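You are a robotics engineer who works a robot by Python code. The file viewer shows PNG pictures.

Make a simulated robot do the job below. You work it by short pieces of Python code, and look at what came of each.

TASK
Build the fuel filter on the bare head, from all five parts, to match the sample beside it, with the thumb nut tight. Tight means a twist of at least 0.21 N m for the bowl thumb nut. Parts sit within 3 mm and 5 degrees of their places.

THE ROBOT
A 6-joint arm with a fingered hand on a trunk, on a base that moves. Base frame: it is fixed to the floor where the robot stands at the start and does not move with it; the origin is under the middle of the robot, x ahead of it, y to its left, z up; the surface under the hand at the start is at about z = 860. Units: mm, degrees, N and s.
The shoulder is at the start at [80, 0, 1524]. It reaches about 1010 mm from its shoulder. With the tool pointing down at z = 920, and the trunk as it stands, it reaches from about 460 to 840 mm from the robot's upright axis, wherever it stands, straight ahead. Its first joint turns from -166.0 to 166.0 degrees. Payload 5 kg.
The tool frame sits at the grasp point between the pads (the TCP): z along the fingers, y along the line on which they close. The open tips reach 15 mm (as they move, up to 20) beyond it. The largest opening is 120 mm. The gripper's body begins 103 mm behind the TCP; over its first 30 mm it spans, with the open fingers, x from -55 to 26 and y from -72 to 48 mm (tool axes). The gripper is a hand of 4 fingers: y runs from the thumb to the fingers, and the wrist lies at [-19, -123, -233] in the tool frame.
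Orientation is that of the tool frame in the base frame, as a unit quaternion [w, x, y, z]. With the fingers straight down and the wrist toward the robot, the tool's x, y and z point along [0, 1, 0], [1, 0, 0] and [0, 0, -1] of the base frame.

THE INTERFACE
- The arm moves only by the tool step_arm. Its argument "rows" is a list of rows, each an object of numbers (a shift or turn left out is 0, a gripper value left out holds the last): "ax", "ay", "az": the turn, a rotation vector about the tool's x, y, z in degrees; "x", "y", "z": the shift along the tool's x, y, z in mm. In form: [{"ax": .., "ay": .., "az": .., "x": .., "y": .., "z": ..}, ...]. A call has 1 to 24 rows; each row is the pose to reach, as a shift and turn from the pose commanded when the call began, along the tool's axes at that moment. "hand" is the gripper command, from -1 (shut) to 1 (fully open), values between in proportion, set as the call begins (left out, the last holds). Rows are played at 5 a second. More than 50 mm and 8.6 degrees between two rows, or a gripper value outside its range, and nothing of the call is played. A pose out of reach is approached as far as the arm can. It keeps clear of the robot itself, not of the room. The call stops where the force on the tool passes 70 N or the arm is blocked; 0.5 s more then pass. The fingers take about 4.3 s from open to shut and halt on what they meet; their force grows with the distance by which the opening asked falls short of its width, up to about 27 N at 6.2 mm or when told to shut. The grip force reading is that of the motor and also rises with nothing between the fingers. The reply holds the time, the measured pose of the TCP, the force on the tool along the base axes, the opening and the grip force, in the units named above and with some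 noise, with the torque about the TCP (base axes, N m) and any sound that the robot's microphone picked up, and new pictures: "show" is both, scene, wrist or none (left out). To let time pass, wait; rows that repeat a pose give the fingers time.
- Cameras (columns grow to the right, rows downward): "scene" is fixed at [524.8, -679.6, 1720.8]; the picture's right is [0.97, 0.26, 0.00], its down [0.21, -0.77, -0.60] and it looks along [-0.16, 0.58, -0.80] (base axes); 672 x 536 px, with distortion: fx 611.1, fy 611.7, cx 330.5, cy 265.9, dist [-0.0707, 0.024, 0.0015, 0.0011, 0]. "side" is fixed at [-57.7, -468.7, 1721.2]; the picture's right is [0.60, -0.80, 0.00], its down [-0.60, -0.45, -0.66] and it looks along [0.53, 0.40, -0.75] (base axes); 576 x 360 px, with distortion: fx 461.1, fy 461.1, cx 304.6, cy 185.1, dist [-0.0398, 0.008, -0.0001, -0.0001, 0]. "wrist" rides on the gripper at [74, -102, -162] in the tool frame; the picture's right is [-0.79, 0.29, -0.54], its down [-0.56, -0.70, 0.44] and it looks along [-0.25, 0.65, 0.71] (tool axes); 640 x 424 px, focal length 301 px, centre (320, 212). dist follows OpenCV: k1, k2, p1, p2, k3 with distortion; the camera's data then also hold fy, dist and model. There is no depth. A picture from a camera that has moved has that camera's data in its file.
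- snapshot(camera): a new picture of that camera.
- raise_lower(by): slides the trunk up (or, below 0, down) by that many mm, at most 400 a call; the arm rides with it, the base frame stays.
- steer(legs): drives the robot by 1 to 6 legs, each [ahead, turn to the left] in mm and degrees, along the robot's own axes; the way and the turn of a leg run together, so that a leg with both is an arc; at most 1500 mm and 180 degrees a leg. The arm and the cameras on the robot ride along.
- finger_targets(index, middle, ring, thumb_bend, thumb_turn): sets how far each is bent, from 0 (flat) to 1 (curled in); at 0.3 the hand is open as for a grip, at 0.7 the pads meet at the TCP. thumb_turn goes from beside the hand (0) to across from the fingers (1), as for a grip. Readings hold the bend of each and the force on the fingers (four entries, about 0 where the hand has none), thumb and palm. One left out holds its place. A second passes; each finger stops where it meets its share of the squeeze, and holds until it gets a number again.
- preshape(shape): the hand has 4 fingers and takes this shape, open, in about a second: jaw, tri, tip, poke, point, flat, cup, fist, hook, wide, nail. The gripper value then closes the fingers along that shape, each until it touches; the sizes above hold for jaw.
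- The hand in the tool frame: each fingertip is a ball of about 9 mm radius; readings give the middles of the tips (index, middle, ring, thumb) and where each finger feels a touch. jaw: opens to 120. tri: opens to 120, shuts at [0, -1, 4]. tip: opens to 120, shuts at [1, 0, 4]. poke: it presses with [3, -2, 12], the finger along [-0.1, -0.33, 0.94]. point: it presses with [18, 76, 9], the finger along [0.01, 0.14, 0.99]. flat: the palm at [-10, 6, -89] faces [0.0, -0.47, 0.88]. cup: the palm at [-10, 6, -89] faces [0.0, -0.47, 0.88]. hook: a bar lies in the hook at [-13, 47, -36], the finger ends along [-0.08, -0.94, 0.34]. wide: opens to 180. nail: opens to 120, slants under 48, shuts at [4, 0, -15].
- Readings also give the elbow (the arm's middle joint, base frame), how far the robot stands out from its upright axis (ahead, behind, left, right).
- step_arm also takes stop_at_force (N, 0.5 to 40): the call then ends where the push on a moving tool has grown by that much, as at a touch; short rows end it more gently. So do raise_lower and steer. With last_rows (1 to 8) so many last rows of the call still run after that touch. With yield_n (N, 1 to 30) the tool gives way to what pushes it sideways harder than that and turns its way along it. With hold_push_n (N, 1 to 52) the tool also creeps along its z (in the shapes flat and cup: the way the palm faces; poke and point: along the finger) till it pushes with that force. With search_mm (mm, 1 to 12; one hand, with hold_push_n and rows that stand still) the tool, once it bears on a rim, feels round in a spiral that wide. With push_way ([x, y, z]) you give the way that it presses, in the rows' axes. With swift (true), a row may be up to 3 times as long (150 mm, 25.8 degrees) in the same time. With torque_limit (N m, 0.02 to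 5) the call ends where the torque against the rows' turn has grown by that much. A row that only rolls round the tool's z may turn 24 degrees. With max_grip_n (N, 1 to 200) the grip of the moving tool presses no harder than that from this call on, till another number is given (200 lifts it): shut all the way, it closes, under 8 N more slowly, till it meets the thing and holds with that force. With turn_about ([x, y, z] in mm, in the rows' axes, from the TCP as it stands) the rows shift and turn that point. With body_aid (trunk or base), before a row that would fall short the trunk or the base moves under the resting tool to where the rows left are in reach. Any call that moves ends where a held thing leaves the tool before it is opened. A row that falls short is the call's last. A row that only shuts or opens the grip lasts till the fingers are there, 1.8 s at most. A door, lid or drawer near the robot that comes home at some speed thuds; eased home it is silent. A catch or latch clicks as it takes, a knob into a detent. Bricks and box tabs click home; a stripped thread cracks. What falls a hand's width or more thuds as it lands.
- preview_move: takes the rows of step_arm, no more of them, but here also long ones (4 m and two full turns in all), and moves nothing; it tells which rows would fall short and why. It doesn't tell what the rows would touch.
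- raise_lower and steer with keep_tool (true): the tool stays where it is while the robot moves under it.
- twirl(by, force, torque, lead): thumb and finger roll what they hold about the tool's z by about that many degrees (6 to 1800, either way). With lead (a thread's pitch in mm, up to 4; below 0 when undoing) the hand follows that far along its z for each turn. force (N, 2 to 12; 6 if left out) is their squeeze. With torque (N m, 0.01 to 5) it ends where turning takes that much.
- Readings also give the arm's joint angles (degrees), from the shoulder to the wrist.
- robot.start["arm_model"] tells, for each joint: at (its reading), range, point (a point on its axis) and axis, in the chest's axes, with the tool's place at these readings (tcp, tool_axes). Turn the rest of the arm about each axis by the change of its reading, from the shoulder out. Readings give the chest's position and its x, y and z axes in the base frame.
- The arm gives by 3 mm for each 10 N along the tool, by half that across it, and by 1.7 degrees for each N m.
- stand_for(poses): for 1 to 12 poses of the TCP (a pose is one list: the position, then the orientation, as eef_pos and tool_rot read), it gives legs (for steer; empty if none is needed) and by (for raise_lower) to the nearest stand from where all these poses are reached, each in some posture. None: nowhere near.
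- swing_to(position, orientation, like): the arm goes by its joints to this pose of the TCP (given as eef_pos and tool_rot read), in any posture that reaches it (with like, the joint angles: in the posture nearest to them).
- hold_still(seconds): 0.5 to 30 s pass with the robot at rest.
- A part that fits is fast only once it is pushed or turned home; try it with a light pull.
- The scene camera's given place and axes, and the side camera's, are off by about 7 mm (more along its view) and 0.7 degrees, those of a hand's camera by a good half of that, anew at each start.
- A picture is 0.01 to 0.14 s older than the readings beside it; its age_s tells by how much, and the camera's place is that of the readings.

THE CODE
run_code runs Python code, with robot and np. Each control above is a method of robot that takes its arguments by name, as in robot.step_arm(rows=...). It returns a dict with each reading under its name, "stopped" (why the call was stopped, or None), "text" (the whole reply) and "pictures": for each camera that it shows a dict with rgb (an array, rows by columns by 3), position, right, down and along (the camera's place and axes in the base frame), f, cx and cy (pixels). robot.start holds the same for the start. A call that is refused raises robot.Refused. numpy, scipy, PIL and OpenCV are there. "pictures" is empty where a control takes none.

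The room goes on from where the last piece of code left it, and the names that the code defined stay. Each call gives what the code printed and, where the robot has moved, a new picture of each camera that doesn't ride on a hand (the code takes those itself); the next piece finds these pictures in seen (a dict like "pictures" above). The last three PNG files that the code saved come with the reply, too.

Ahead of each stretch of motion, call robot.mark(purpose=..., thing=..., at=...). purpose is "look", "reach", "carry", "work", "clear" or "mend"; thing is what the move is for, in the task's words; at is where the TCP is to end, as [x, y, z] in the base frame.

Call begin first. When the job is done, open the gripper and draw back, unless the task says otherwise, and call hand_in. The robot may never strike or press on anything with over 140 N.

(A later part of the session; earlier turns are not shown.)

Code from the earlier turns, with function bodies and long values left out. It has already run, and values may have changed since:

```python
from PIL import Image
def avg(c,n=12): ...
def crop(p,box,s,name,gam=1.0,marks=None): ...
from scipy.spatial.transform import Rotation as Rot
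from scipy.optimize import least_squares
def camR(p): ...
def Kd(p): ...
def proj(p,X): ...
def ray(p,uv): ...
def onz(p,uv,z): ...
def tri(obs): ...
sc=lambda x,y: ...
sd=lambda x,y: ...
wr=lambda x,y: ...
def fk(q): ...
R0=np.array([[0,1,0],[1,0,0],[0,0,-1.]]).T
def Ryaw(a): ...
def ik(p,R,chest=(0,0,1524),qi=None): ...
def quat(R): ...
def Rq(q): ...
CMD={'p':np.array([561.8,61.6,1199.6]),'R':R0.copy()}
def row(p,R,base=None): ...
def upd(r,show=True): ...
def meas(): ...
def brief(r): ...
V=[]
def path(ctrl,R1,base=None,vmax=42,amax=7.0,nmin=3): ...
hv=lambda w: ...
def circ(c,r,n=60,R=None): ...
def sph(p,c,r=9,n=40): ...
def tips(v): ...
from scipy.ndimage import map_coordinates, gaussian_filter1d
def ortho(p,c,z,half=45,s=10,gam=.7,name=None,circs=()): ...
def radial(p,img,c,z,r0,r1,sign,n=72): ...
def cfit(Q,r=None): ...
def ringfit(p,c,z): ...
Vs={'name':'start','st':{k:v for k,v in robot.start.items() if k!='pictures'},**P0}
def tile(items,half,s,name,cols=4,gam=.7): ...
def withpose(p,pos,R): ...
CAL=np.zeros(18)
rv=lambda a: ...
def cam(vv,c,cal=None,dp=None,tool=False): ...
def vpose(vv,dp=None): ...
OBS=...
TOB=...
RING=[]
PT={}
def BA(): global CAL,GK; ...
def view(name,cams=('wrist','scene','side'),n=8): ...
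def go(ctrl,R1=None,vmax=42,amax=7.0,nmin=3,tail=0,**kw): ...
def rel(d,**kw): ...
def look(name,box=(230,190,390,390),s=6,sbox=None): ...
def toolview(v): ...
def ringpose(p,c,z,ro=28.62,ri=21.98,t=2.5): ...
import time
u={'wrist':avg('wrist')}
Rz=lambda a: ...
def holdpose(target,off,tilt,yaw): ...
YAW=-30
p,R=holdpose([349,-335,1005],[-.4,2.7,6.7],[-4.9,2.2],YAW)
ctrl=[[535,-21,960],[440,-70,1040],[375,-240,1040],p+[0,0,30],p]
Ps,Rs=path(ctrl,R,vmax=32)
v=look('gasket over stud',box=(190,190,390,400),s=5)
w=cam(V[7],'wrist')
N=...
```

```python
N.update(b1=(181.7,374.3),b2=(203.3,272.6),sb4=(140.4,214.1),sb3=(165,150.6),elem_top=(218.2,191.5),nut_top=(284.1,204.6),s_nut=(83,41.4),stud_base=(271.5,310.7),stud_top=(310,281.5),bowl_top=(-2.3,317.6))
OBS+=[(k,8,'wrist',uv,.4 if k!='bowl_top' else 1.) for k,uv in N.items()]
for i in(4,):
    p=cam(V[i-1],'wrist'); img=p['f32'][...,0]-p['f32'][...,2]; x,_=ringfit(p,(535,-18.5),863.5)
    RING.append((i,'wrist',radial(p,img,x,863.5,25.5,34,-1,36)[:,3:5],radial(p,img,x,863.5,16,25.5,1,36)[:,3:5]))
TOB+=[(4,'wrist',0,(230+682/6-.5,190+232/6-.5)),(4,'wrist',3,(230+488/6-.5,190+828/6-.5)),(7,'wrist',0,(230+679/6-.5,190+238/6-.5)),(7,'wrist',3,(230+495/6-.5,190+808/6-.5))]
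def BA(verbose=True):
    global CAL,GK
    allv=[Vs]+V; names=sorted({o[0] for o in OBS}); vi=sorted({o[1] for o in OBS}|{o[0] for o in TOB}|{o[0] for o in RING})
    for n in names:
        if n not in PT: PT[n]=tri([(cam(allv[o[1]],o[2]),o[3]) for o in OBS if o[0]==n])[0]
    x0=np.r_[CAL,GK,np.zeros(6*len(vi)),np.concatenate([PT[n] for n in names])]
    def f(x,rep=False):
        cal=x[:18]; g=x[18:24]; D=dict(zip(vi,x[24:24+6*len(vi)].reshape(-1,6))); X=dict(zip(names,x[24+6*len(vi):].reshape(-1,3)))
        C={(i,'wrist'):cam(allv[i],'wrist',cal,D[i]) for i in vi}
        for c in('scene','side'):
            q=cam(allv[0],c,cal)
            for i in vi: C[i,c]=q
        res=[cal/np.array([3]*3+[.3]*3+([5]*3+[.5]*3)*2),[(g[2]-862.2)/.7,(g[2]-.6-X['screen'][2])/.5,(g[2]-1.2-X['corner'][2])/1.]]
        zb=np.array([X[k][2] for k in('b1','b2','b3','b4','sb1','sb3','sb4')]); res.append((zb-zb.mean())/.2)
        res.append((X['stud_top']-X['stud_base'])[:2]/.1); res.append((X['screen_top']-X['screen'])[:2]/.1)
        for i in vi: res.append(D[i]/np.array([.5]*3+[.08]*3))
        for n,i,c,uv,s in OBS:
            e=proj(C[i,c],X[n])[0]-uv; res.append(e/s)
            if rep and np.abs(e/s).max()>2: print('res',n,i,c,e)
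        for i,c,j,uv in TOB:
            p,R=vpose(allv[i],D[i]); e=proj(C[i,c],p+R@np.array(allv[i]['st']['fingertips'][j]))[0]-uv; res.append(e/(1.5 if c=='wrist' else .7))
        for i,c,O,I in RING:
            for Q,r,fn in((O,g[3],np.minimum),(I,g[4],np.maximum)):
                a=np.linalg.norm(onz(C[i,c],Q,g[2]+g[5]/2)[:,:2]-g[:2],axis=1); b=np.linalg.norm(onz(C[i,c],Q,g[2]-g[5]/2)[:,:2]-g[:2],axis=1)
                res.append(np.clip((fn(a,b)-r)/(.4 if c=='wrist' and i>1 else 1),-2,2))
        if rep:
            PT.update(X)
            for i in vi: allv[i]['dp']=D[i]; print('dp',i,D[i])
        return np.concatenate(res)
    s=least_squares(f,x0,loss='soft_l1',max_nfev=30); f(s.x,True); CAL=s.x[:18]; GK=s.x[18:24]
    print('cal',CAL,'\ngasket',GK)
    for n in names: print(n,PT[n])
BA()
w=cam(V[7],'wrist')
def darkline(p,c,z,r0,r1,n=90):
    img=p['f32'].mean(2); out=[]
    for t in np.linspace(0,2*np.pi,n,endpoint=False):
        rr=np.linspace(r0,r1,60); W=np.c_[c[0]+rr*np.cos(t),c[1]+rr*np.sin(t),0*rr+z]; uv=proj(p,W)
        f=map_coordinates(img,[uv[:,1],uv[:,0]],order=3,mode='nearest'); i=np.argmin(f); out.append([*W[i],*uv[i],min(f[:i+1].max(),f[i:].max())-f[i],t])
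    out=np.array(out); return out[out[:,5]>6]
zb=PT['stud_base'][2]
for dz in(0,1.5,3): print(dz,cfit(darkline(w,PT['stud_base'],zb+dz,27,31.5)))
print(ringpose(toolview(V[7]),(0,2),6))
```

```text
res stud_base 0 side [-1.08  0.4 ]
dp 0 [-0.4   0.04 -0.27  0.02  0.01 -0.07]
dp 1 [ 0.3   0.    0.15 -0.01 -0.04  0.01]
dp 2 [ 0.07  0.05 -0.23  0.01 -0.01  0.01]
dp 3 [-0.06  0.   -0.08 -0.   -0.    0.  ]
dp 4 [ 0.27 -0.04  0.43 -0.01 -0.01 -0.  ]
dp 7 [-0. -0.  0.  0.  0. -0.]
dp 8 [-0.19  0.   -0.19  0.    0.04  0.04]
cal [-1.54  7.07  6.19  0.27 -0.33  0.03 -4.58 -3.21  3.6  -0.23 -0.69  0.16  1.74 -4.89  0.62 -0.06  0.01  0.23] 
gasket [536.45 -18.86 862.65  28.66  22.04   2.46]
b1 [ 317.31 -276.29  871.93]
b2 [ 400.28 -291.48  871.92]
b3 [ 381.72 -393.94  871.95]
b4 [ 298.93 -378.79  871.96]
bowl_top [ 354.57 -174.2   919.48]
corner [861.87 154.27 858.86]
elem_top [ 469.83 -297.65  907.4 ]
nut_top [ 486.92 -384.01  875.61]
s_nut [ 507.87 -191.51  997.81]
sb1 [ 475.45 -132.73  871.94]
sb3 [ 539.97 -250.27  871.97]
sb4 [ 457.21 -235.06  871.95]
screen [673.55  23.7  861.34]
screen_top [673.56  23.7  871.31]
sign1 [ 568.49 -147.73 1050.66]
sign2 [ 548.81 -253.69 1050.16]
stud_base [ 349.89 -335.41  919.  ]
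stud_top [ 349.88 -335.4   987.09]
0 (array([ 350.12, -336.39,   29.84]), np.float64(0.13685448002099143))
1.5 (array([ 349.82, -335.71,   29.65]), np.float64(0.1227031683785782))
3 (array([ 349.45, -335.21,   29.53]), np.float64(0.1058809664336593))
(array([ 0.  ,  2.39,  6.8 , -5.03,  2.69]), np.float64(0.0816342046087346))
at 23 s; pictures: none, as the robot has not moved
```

```python
p,R=holdpose([349.7,-335.4,929],[0,2.4,6.8],[-5.0,2.4],YAW)
go([p],R,vmax=8,stop_at_force=4)
v=look('gasket above lip'); w=cam(v,'wrist'); print(ringpose(toolview(v),(0,2),6)); print(ringpose(w,(349.7,-335.4),929))
ortho(w,(349.7,-335.4),921.5,name='b.png',circs=(2.3,29.5,32.9))
```

```text
time_s: 27.3 | eef_pos: [349.4, -336.8, 921.2] | tool_rot: [-0.005, 0.864, 0.501, 0.046] | force: [0.4, 0.7, 1.0] | torque: [0.01, -0.03, 0.02] | grip_width: 49.9 | gripper_force: 5.1 | bend: [0.62, 1.0, 1.0, 0.43, 1.0] | finger forces: [5.2, 0.0, 0.1, 0.1, 6.4, 0.0] | fingertips: [[1.6, 33.7, -13.7], [-12.7, -3.3, -66.9], [-32.9, -5.6, -76.5], [2.2, -33.6, -15.1]] | touch: [[-4.0, 28.9, -6.9], -, -, [0.6, -28.0, -6.8]] | joint angles: [51.3, 1.5, 0.0, 99.7, 18.8, -66.3, -22.0] | joints allow a turn about the tool's z of: [130.0, -130.0]
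cmd [ 349.05 -337.1   922.02] meas-cmd [ 0.35  0.3  -0.82] rot err [-0.01  0.29  0.22]
view 9
(array([-0.64,  2.89,  7.86, -4.78,  2.38]), np.float64(0.10551102064814621))
(array([ 349.28, -334.71,  930.06,    0.22,   -0.22]), np.float64(0.14354466101423924))
at 27 s; pictures: scene, side, a.png, c.png, b.png
```

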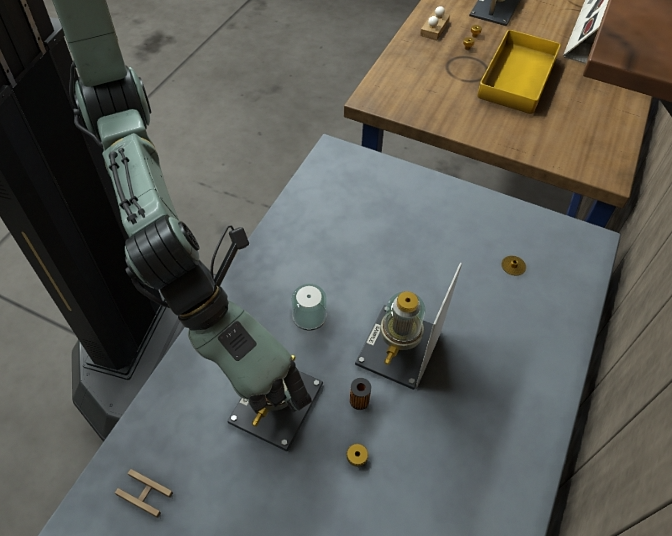

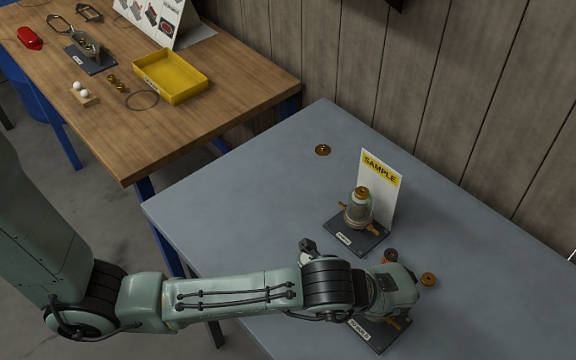

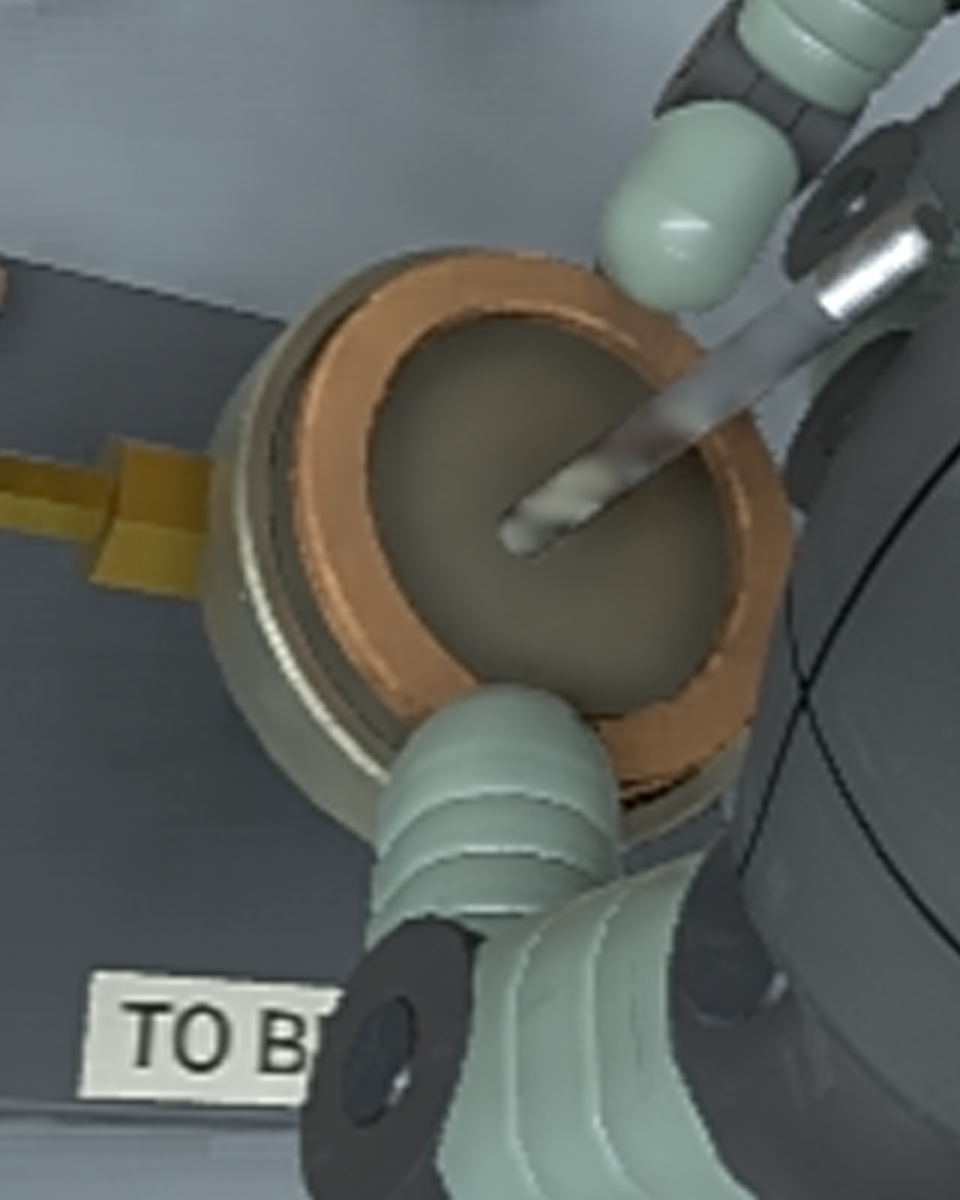

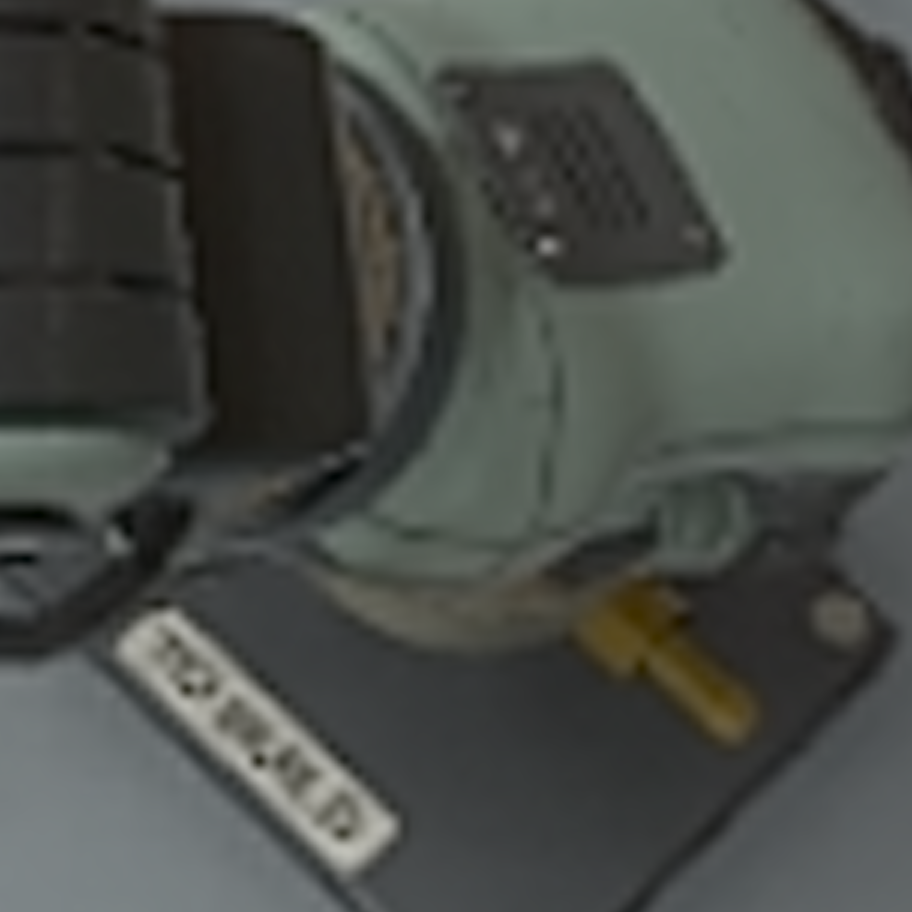

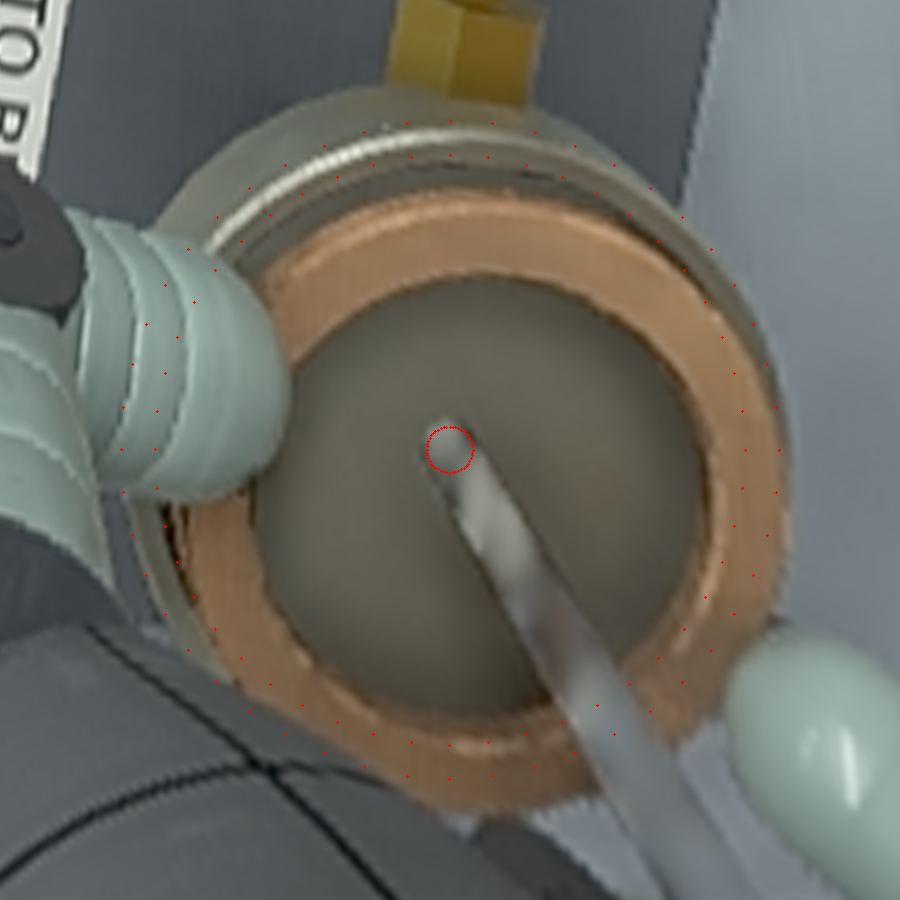

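```python
w8=cam(V[7],'wrist'); w9=cam(V[8],'wrist')
Q8=darkline(w8,(349.5,-335.3),921.5,27,31.5); Q9=darkline(w9,(350.2,-336.2),921.5,28,31,n=180)
Q9=Q9[(Q9[:,6]>np.radians(55))&(Q9[:,6]<np.radians(138))|((Q9[:,6]>np.radians(190))&(Q9[:,6]<np.radians(200)))]
def f(x): return np.concatenate([np.linalg.norm(onz(p,Q[:,3:5],x[2])[:,:2]-x[:2],axis=1)-x[3] for p,Q in((w8,Q8),(w9,Q9))])
s=least_squares(f,[349.5,-335,922,29.5],loss='cauchy',f_scale=.2); print(len(Q9),s.x,np.median(abs(s.fun)))
a=lambda x,y:(230+(x+.5)/6-.5,190+(y+.5)/6-.5)
print('base',tri([(w8,N['stud_base']),(w9,a(521,535))])); print('top',tri([(w8,N['stud_top']),(w9,a(922,228))]))
print(onz(w9,a(521,535),920.5),onz(w9,a(922,228),987.5),onz(w8,N['stud_top'],987.5))
for z in(928,929,930): print(ringfit(w9,(349.7,-335.4),z))
crop(w9,(300,205,400,295),11,'a.png',.8)
```

```text
24 [ 347.5  -331.79  929.76   28.5 ] 0.10140162761354254
base (array([ 348.27, -333.19,  924.33]), [array([0.1, 0.1]), array([-0.1, -0.2])])
top (array([ 349.1 , -334.14,  989.26]), [array([0., 0.]), array([-0., -0.])])
[[ 349.59 -335.66  920.5 ]] [[ 350.22 -336.07  987.5 ]] [[ 349.75 -335.17  987.5 ]]
(array([ 350.15, -336.1 ,   29.02,   22.24,    2.31]), np.float64(0.1891682462659645))
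(array([ 349.77, -335.41,   28.84,   22.06,    2.22]), np.float64(0.20774595799019302))
(array([ 349.37, -334.74,   28.63,   21.92,    2.32]), np.float64(0.15673372471476732))
at 27 s; pictures: a.png
```

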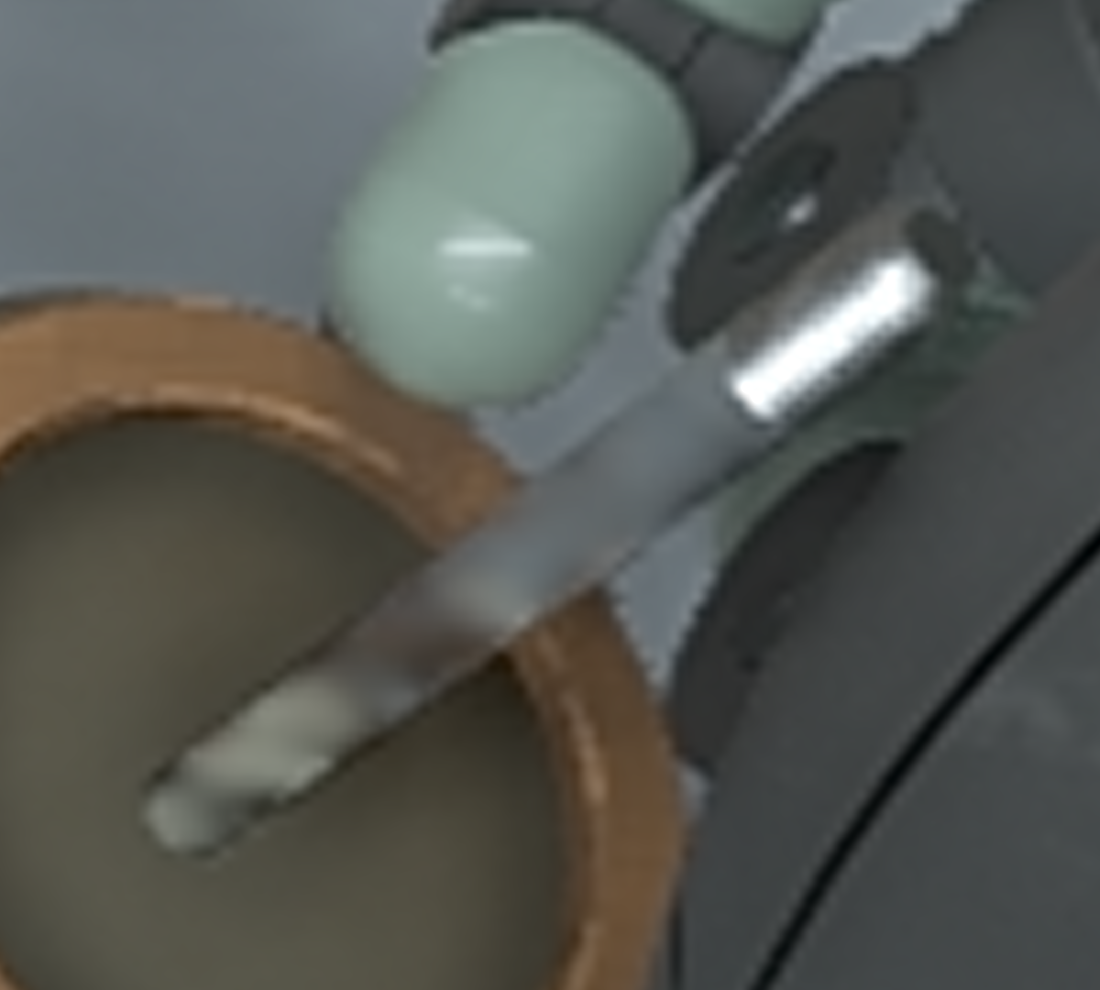

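```python
rel([0,0,-6],vmax=1,stop_at_force=2)
v=look('gasket on lip'); w=cam(v,'wrist'); print(ringpose(toolview(v),(0,2),6)); x,_=ringpose(w,(349.7,-335.4),CMD['p'][2]+7); print(x)
ortho(w,x[:2],x[2]-2.5,name='b.png',circs=(2.3,29.5,32.9))
```

```text
time_s: 28.9 | eef_pos: [349.3, -336.4, 920.0] | tool_rot: [-0.005, 0.864, 0.501, 0.046] | force: [-0.9, -0.5, 0.9] | torque: [0.01, 0.0, 0.01] | grip_width: 50.0 | gripper_force: 4.6 | bend: [0.63, 1.0, 1.0, 0.43, 1.0] | finger forces: [3.4, 0.0, 0.0, 0.1, 4.8, 0.0] | fingertips: [[2.3, 32.9, -13.5], [-12.7, -3.3, -66.9], [-32.9, -5.6, -76.5], [3.0, -33.7, -14.1]] | touch: [[-3.9, 27.9, -6.1], -, -, [1.1, -27.7, -6.6]] | joint angles: [51.3, 1.6, 0.0, 99.4, 18.8, -66.1, -22.1] | joints allow a turn about the tool's z of: [130.0, -140.0] | stopped in row 6: the force on the tool changed by as much as was asked; the commanded pose now lies on the row's line, as far along as the tool got
STOP
cmd [ 349.05 -337.1   920.  ] meas-cmd [0.25 0.7  0.  ] rot err [-0.01  0.29  0.22]
view 10
(array([-0.9 ,  3.25,  7.54, -4.71,  1.97]), np.float64(0.1215126131826807))
[ 349.27 -334.22  927.78    0.1    -0.56]
at 29 s; pictures: scene, side, a.png, c.png, b.png
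```

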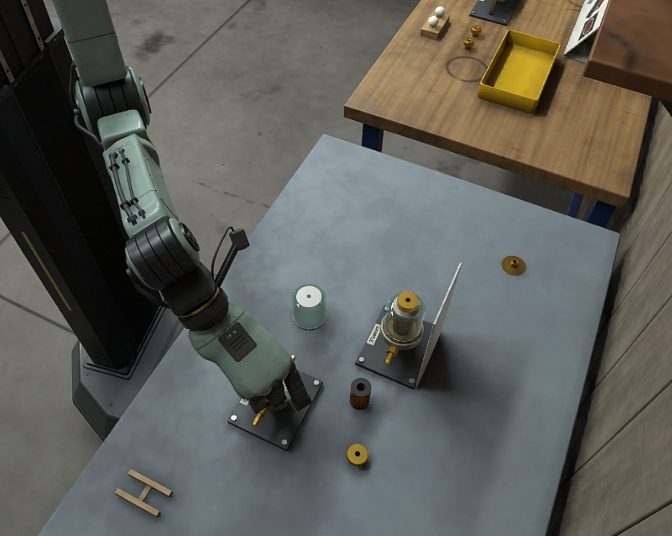

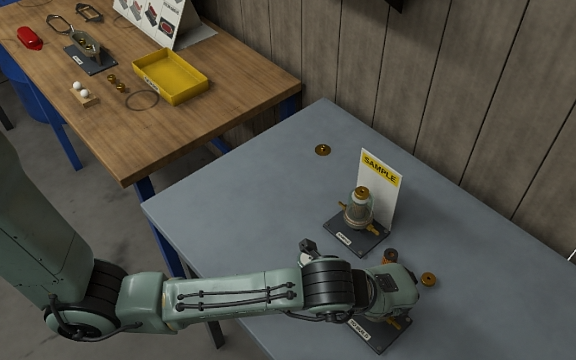

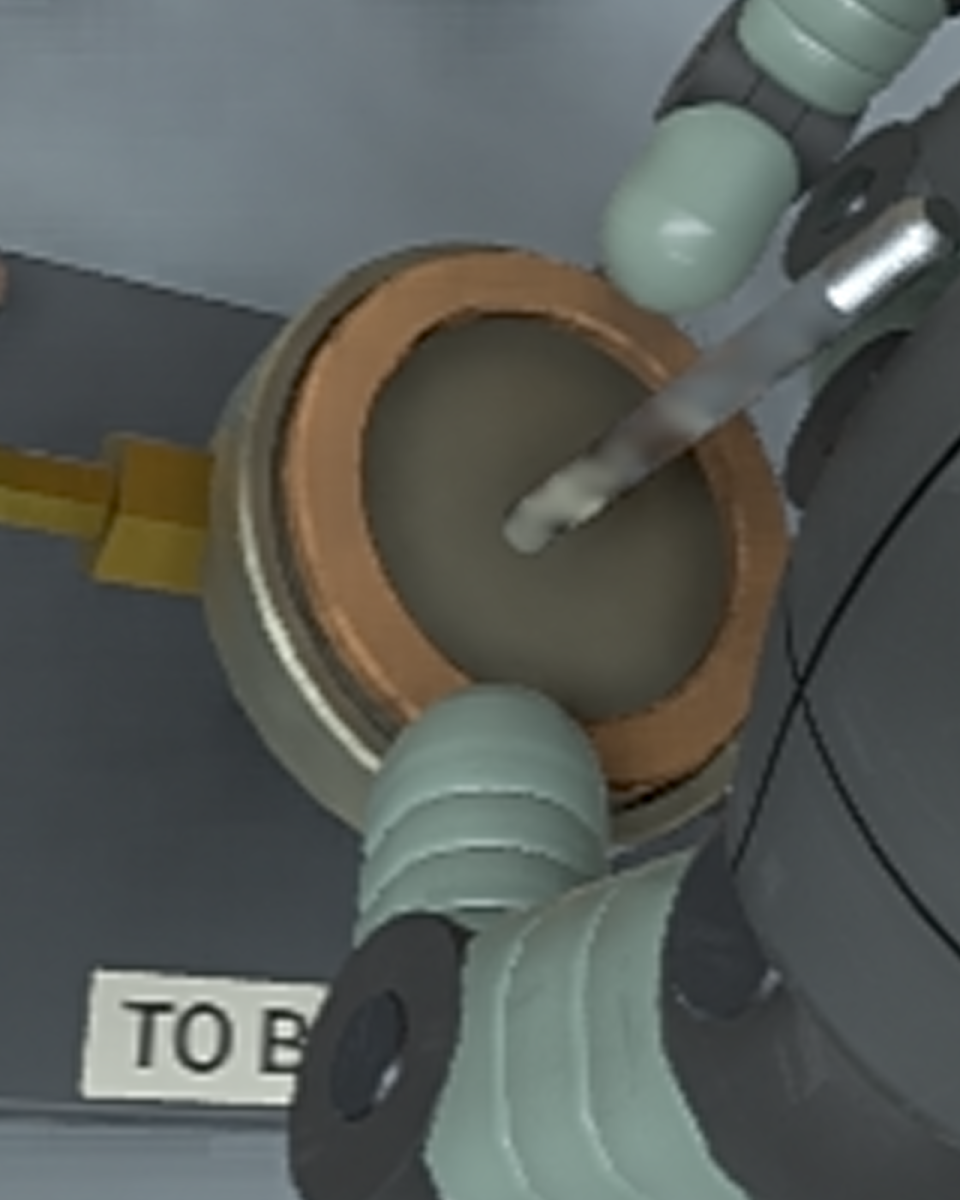

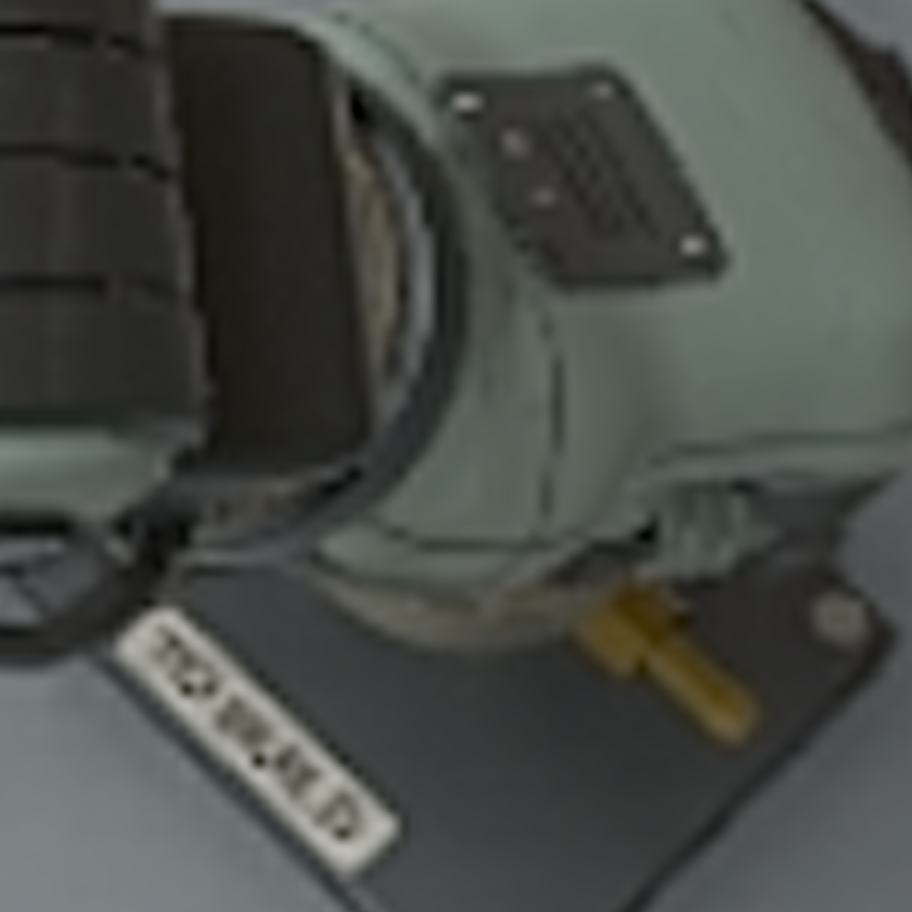

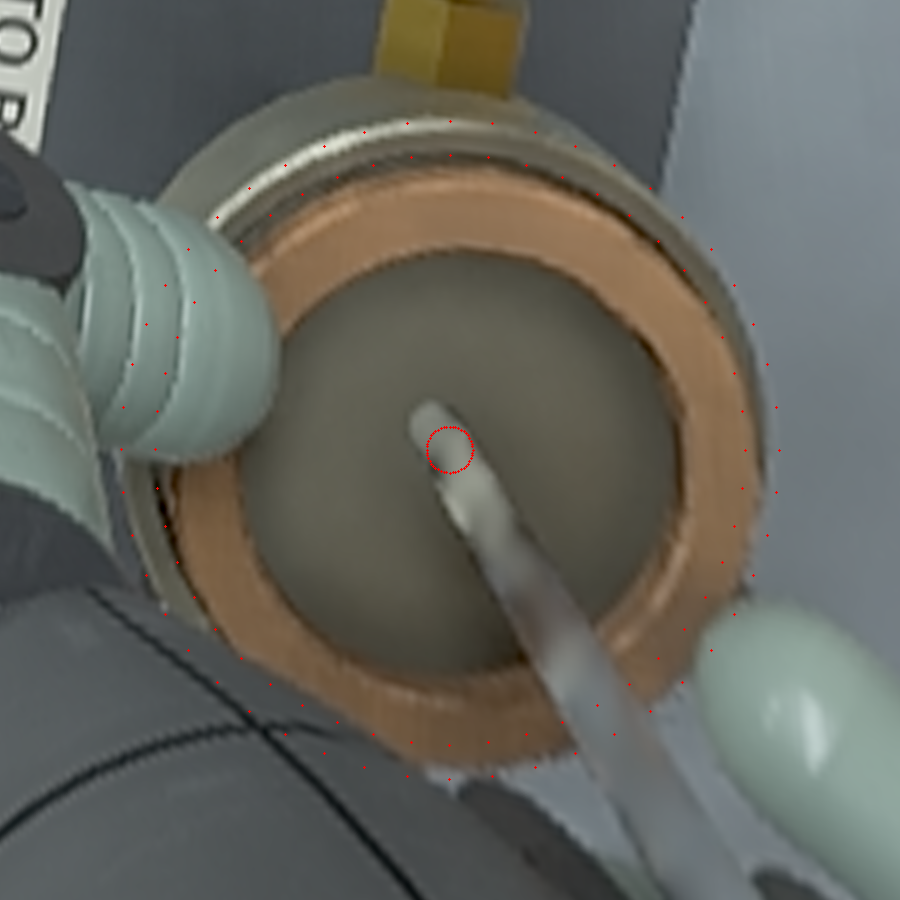

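```python
rel([-.7,-.1,0],nmin=1)
robot.mark(purpose='clear',thing='gasket',at=[348,-337,932])
rows=[row(CMD['p']+[0,0,z],CMD['R']) for z in(.5,1.5,3,5,8,12)]
brief(robot.step_arm(rows=rows,hand=hv(55))); CMD['p']=CMD['p']+[0,0,12]
v=look('gasket released'); w=cam(v,'wrist'); x,e=ringpose(w,(349,-334.4),923); print(x,e)
ortho(w,x[:2],x[2]+1.2,name='b.png',circs=(2.3,29.5,32.9))
```

```text
time_s: 29.1 | eef_pos: [349.4, -336.4, 919.9] | tool_rot: [-0.005, 0.864, 0.501, 0.046] | force: [0.3, 0.8, 0.8] | torque: [0.03, 0.02, -0.01] | grip_width: 50.0 | gripper_force: 4.8 | bend: [0.63, 1.0, 1.0, 0.43, 1.0] | finger forces: [3.5, 0.1, 0.1, 0.1, 5.2, 0.0] | fingertips: [[2.3, 32.9, -13.5], [-12.7, -3.3, -66.9], [-32.9, -5.6, -76.5], [3.0, -33.7, -14.1]] | touch: [[-4.7, 28.4, -6.2], -, -, [0.3, -28.8, -6.0]] | joint angles: [51.3, 1.6, 0.0, 99.4, 18.8, -66.1, -22.1] | joints allow a turn about the tool's z of: [130.0, -140.0]
cmd [ 348.35 -337.2   920.  ] meas-cmd [ 1.05  0.8  -0.1 ] rot err [-0.01  0.29  0.22]
time_s: 31.4 | eef_pos: [350.2, -337.7, 931.5] | tool_rot: [-0.005, 0.865, 0.5, 0.046] | force: [0.3, 0.5, -0.3] | torque: [0.01, -0.02, 0.01] | grip_width: 54.4 | gripper_force: 0.1 | bend: [0.58, 0.94, 0.96, 0.41, 1.0] | finger forces: [0.0, 0.1, 0.0, 0.0, 0.0, 0.1] | fingertips: [[1.0, 36.7, -9.7], [-12.6, -4.4, -57.7], [-33.0, -8.1, -68.0], [0.8, -37.7, -11.6]] | joint angles: [51.5, 1.7, 0.0, 101.3, 18.6, -67.9, -21.5] | joints allow a turn about the tool's z of: [120.0, -120.0]
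view 11
[ 350.15 -335.43  924.6    -0.17   -0.57] 0.16690285282349215
at 31 s; pictures: scene, side, a.png, c.png, b.png
```

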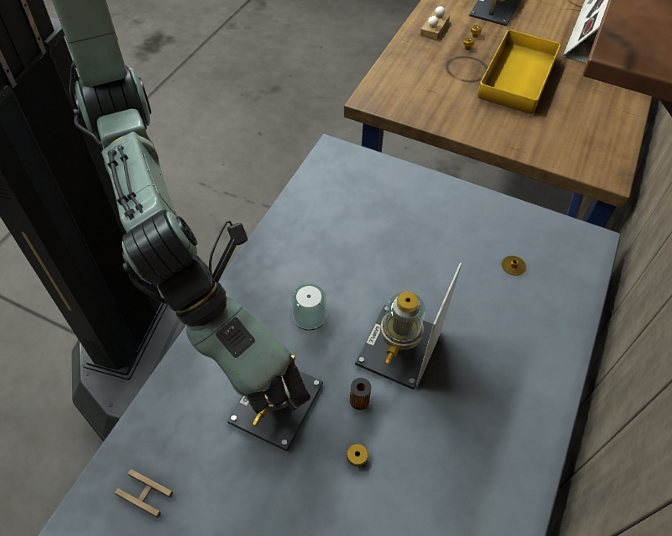

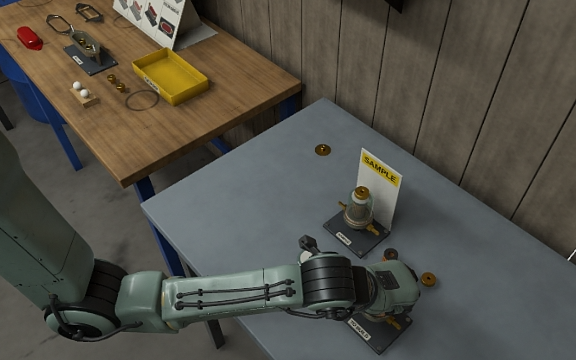

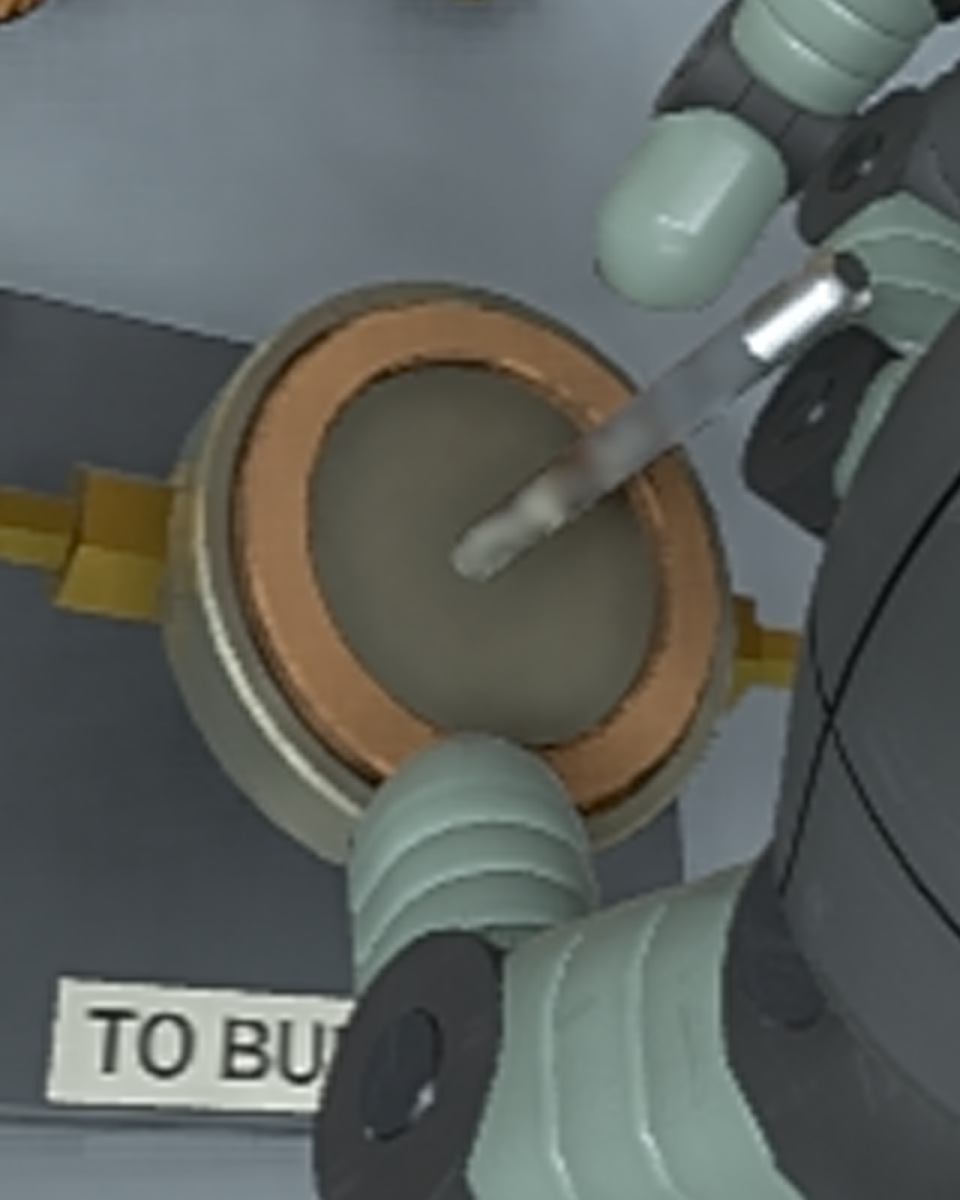

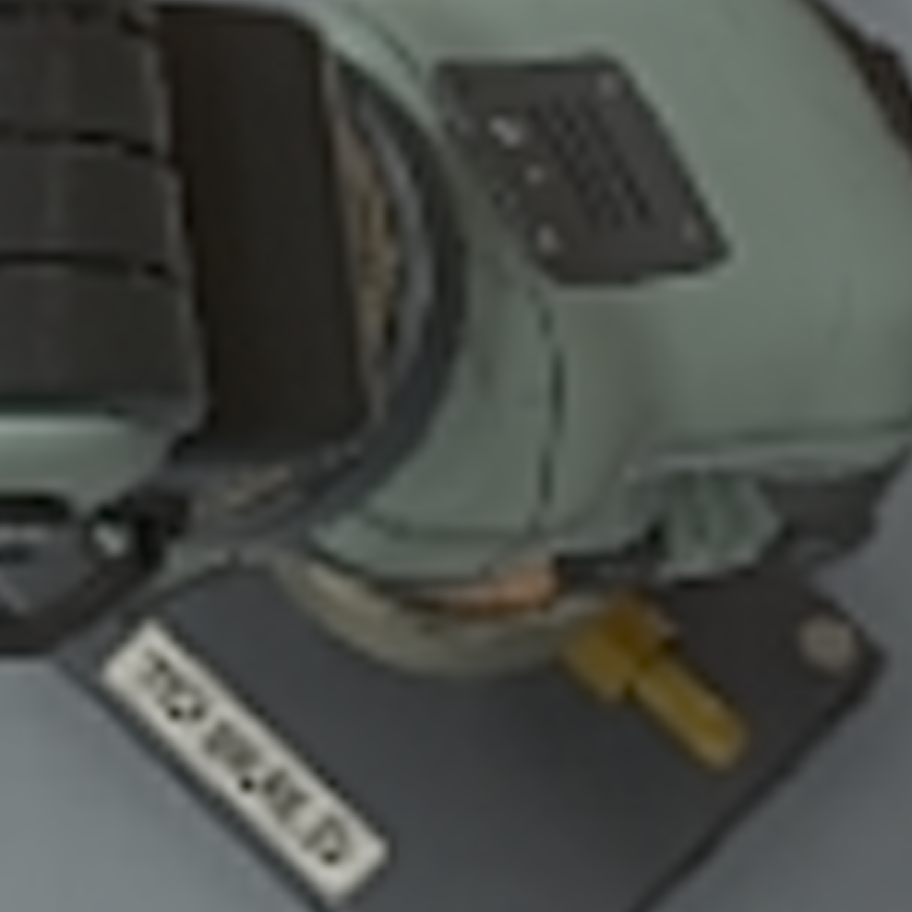

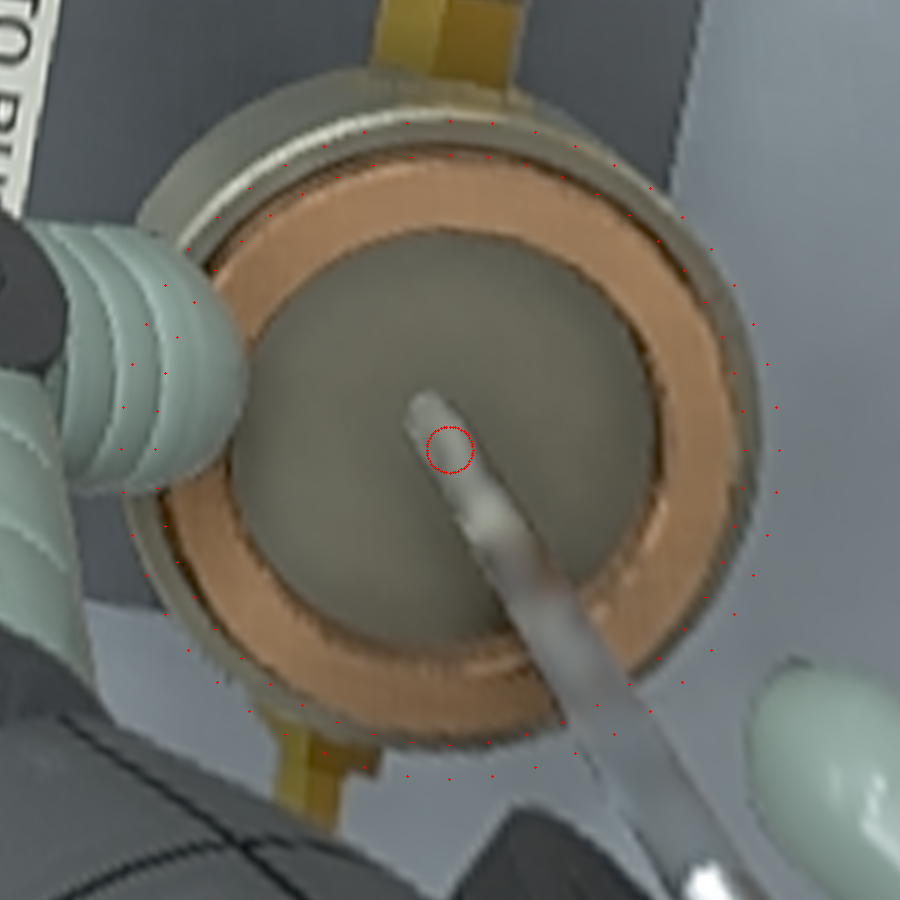

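```python
robot.mark(purpose='clear',thing='gasket',at=[356,-322,1035])
go([CMD['p']+[0,0,45],CMD['p']+[0,0,88],[356,-322,1035]],vmax=25)
v=view('over head w gasket')
robot.mark(purpose='reach',thing='screen',at=[673.5,23,876])
brief(robot.preshape(shape='tip'))
ctrl=[[400,-190,1075],[480,10,1060],[673.5,23,1000],[673.5,23,905]]
Ps,Rs=path(ctrl,R0,vmax=44); print(len(Ps),robot.preview_move(rows=[row(a,b) for a,b in zip(Ps,Rs)])['text'])
def clearance(Ps,Rs):
    # hand box against sign and sample
    S=np.array([PT['sign1']*(1-a)+PT['sign2']*a-[0,0,h] for a in np.linspace(0,1,8) for h in np.linspace(0,180,8)]+[q for z in(998,960,920) for q in circ([508,-191.5,z],30,12)])
    lo=np.array([-60,-125,-235]);hi=np.array([35,90,14]); out=[]
    for p,R in zip(Ps,Rs):
        L=(S-p)@R; out.append(min(np.linalg.norm(np.maximum(0,np.maximum(lo-L,L-hi)),axis=1).min(),np.linalg.norm(L-[80,-110,-175],axis=1).min()-30))
    return np.array(out).round()
cl=clearance(Ps,Rs); print(cl)
if cl.min()>25:
    go(ctrl,R0,vmax=44,hand=hv(26))
    v=look('above screen')
    Image.fromarray(np.hstack([ortho(cam(v,k),(349.5,-334.8),924.5,s=7,circs=(22,28.6,32.5)) for k in('scene','side')])).save('c.png')
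```

```text
time_s: 33.4 | eef_pos: [357.2, -322.6, 1034.2] | tool_rot: [-0.005, 0.865, 0.5, 0.047] | force: [0.6, 0.7, 0.1] | torque: [0.01, 0.01, 0.03] | grip_width: 54.6 | gripper_force: 0.1 | bend: [0.58, 0.93, 0.95, 0.41, 1.0] | finger forces: [0.1, 0.0, 0.0, 0.1, 0.0, 0.0] | fingertips: [[1.0, 36.7, -9.7], [-13.0, -4.0, -54.5], [-32.9, -8.4, -66.2], [0.8, -37.7, -11.6]] | joint angles: [49.1, 4.5, 0.0, 115.9, 15.9, -83.9, -14.1] | joints allow a turn about the tool's z of: [90.0, -80.0]
cmd [ 356. -322. 1035.] meas-cmd [ 1.2 -0.6 -0.8] rot err [0.06 0.2  0.07]
view 12
time_s: 34.3 | eef_pos: [357.2, -322.6, 1034.0] | tool_rot: [-0.004, 0.864, 0.501, 0.047] | force: [0.3, -0.1, 0.5] | torque: [0.02, 0.0, -0.03] | grip_width: 113.5 | gripper_force: 0.1 | bend: [0.31, 0.93, 0.95, 0.3, 0.97] | finger forces: [0.0, 0.1, 0.1, 0.1, 0.0, 0.0] | fingertips: [[0.1, 66.3, 4.2], [-13.0, -4.0, -54.5], [-32.9, -8.4, -66.2], [0.9, -69.0, 2.3]] | joint angles: [49.2, 4.6, 0.0, 115.8, 15.9, -83.9, -14.1]
17 every row is in reach
fingertips at the last pose, as now bent (base frame): [[741.0, 23.0, 901.0], [670.0, 11.0, 961.0], [666.0, -10.0, 971.0], [605.0, 24.0, 902.0]]
[119.  98.  70.  54.  56.  52.  50.  43.  46.  75.  97. 107. 113. 114. 113. 111. 111.]
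time_s: 38.1 | eef_pos: [674.5, 23.5, 905.4] | tool_rot: [0.0, 0.706, 0.709, -0.001] | force: [0.8, 0.2, -0.2] | torque: [0.0, -0.01, 0.0] | grip_width: 25.7 | gripper_force: 0.0 | bend: [0.6, 0.93, 0.95, 0.61, 1.0] | finger forces: [0.0, 0.0, 0.1, 0.0, 0.0, 0.1] | fingertips: [[1.3, 22.5, 5.4], [-11.4, -4.7, -56.1], [-32.9, -8.4, -66.2], [0.7, -23.3, 3.0]] | joint angles: [-0.4, 31.1, 0.0, 55.7, -0.2, -49.8, 0.3] | joints allow a turn about the tool's z of: [60.0, -50.0]
cmd [673.5  23.  905. ] meas-cmd [1.  0.5 0.4] rot err [-0.08  0.08  0.24]
view 13
at 38 s; pictures: scene, side, a.png, b.png, c.png
```

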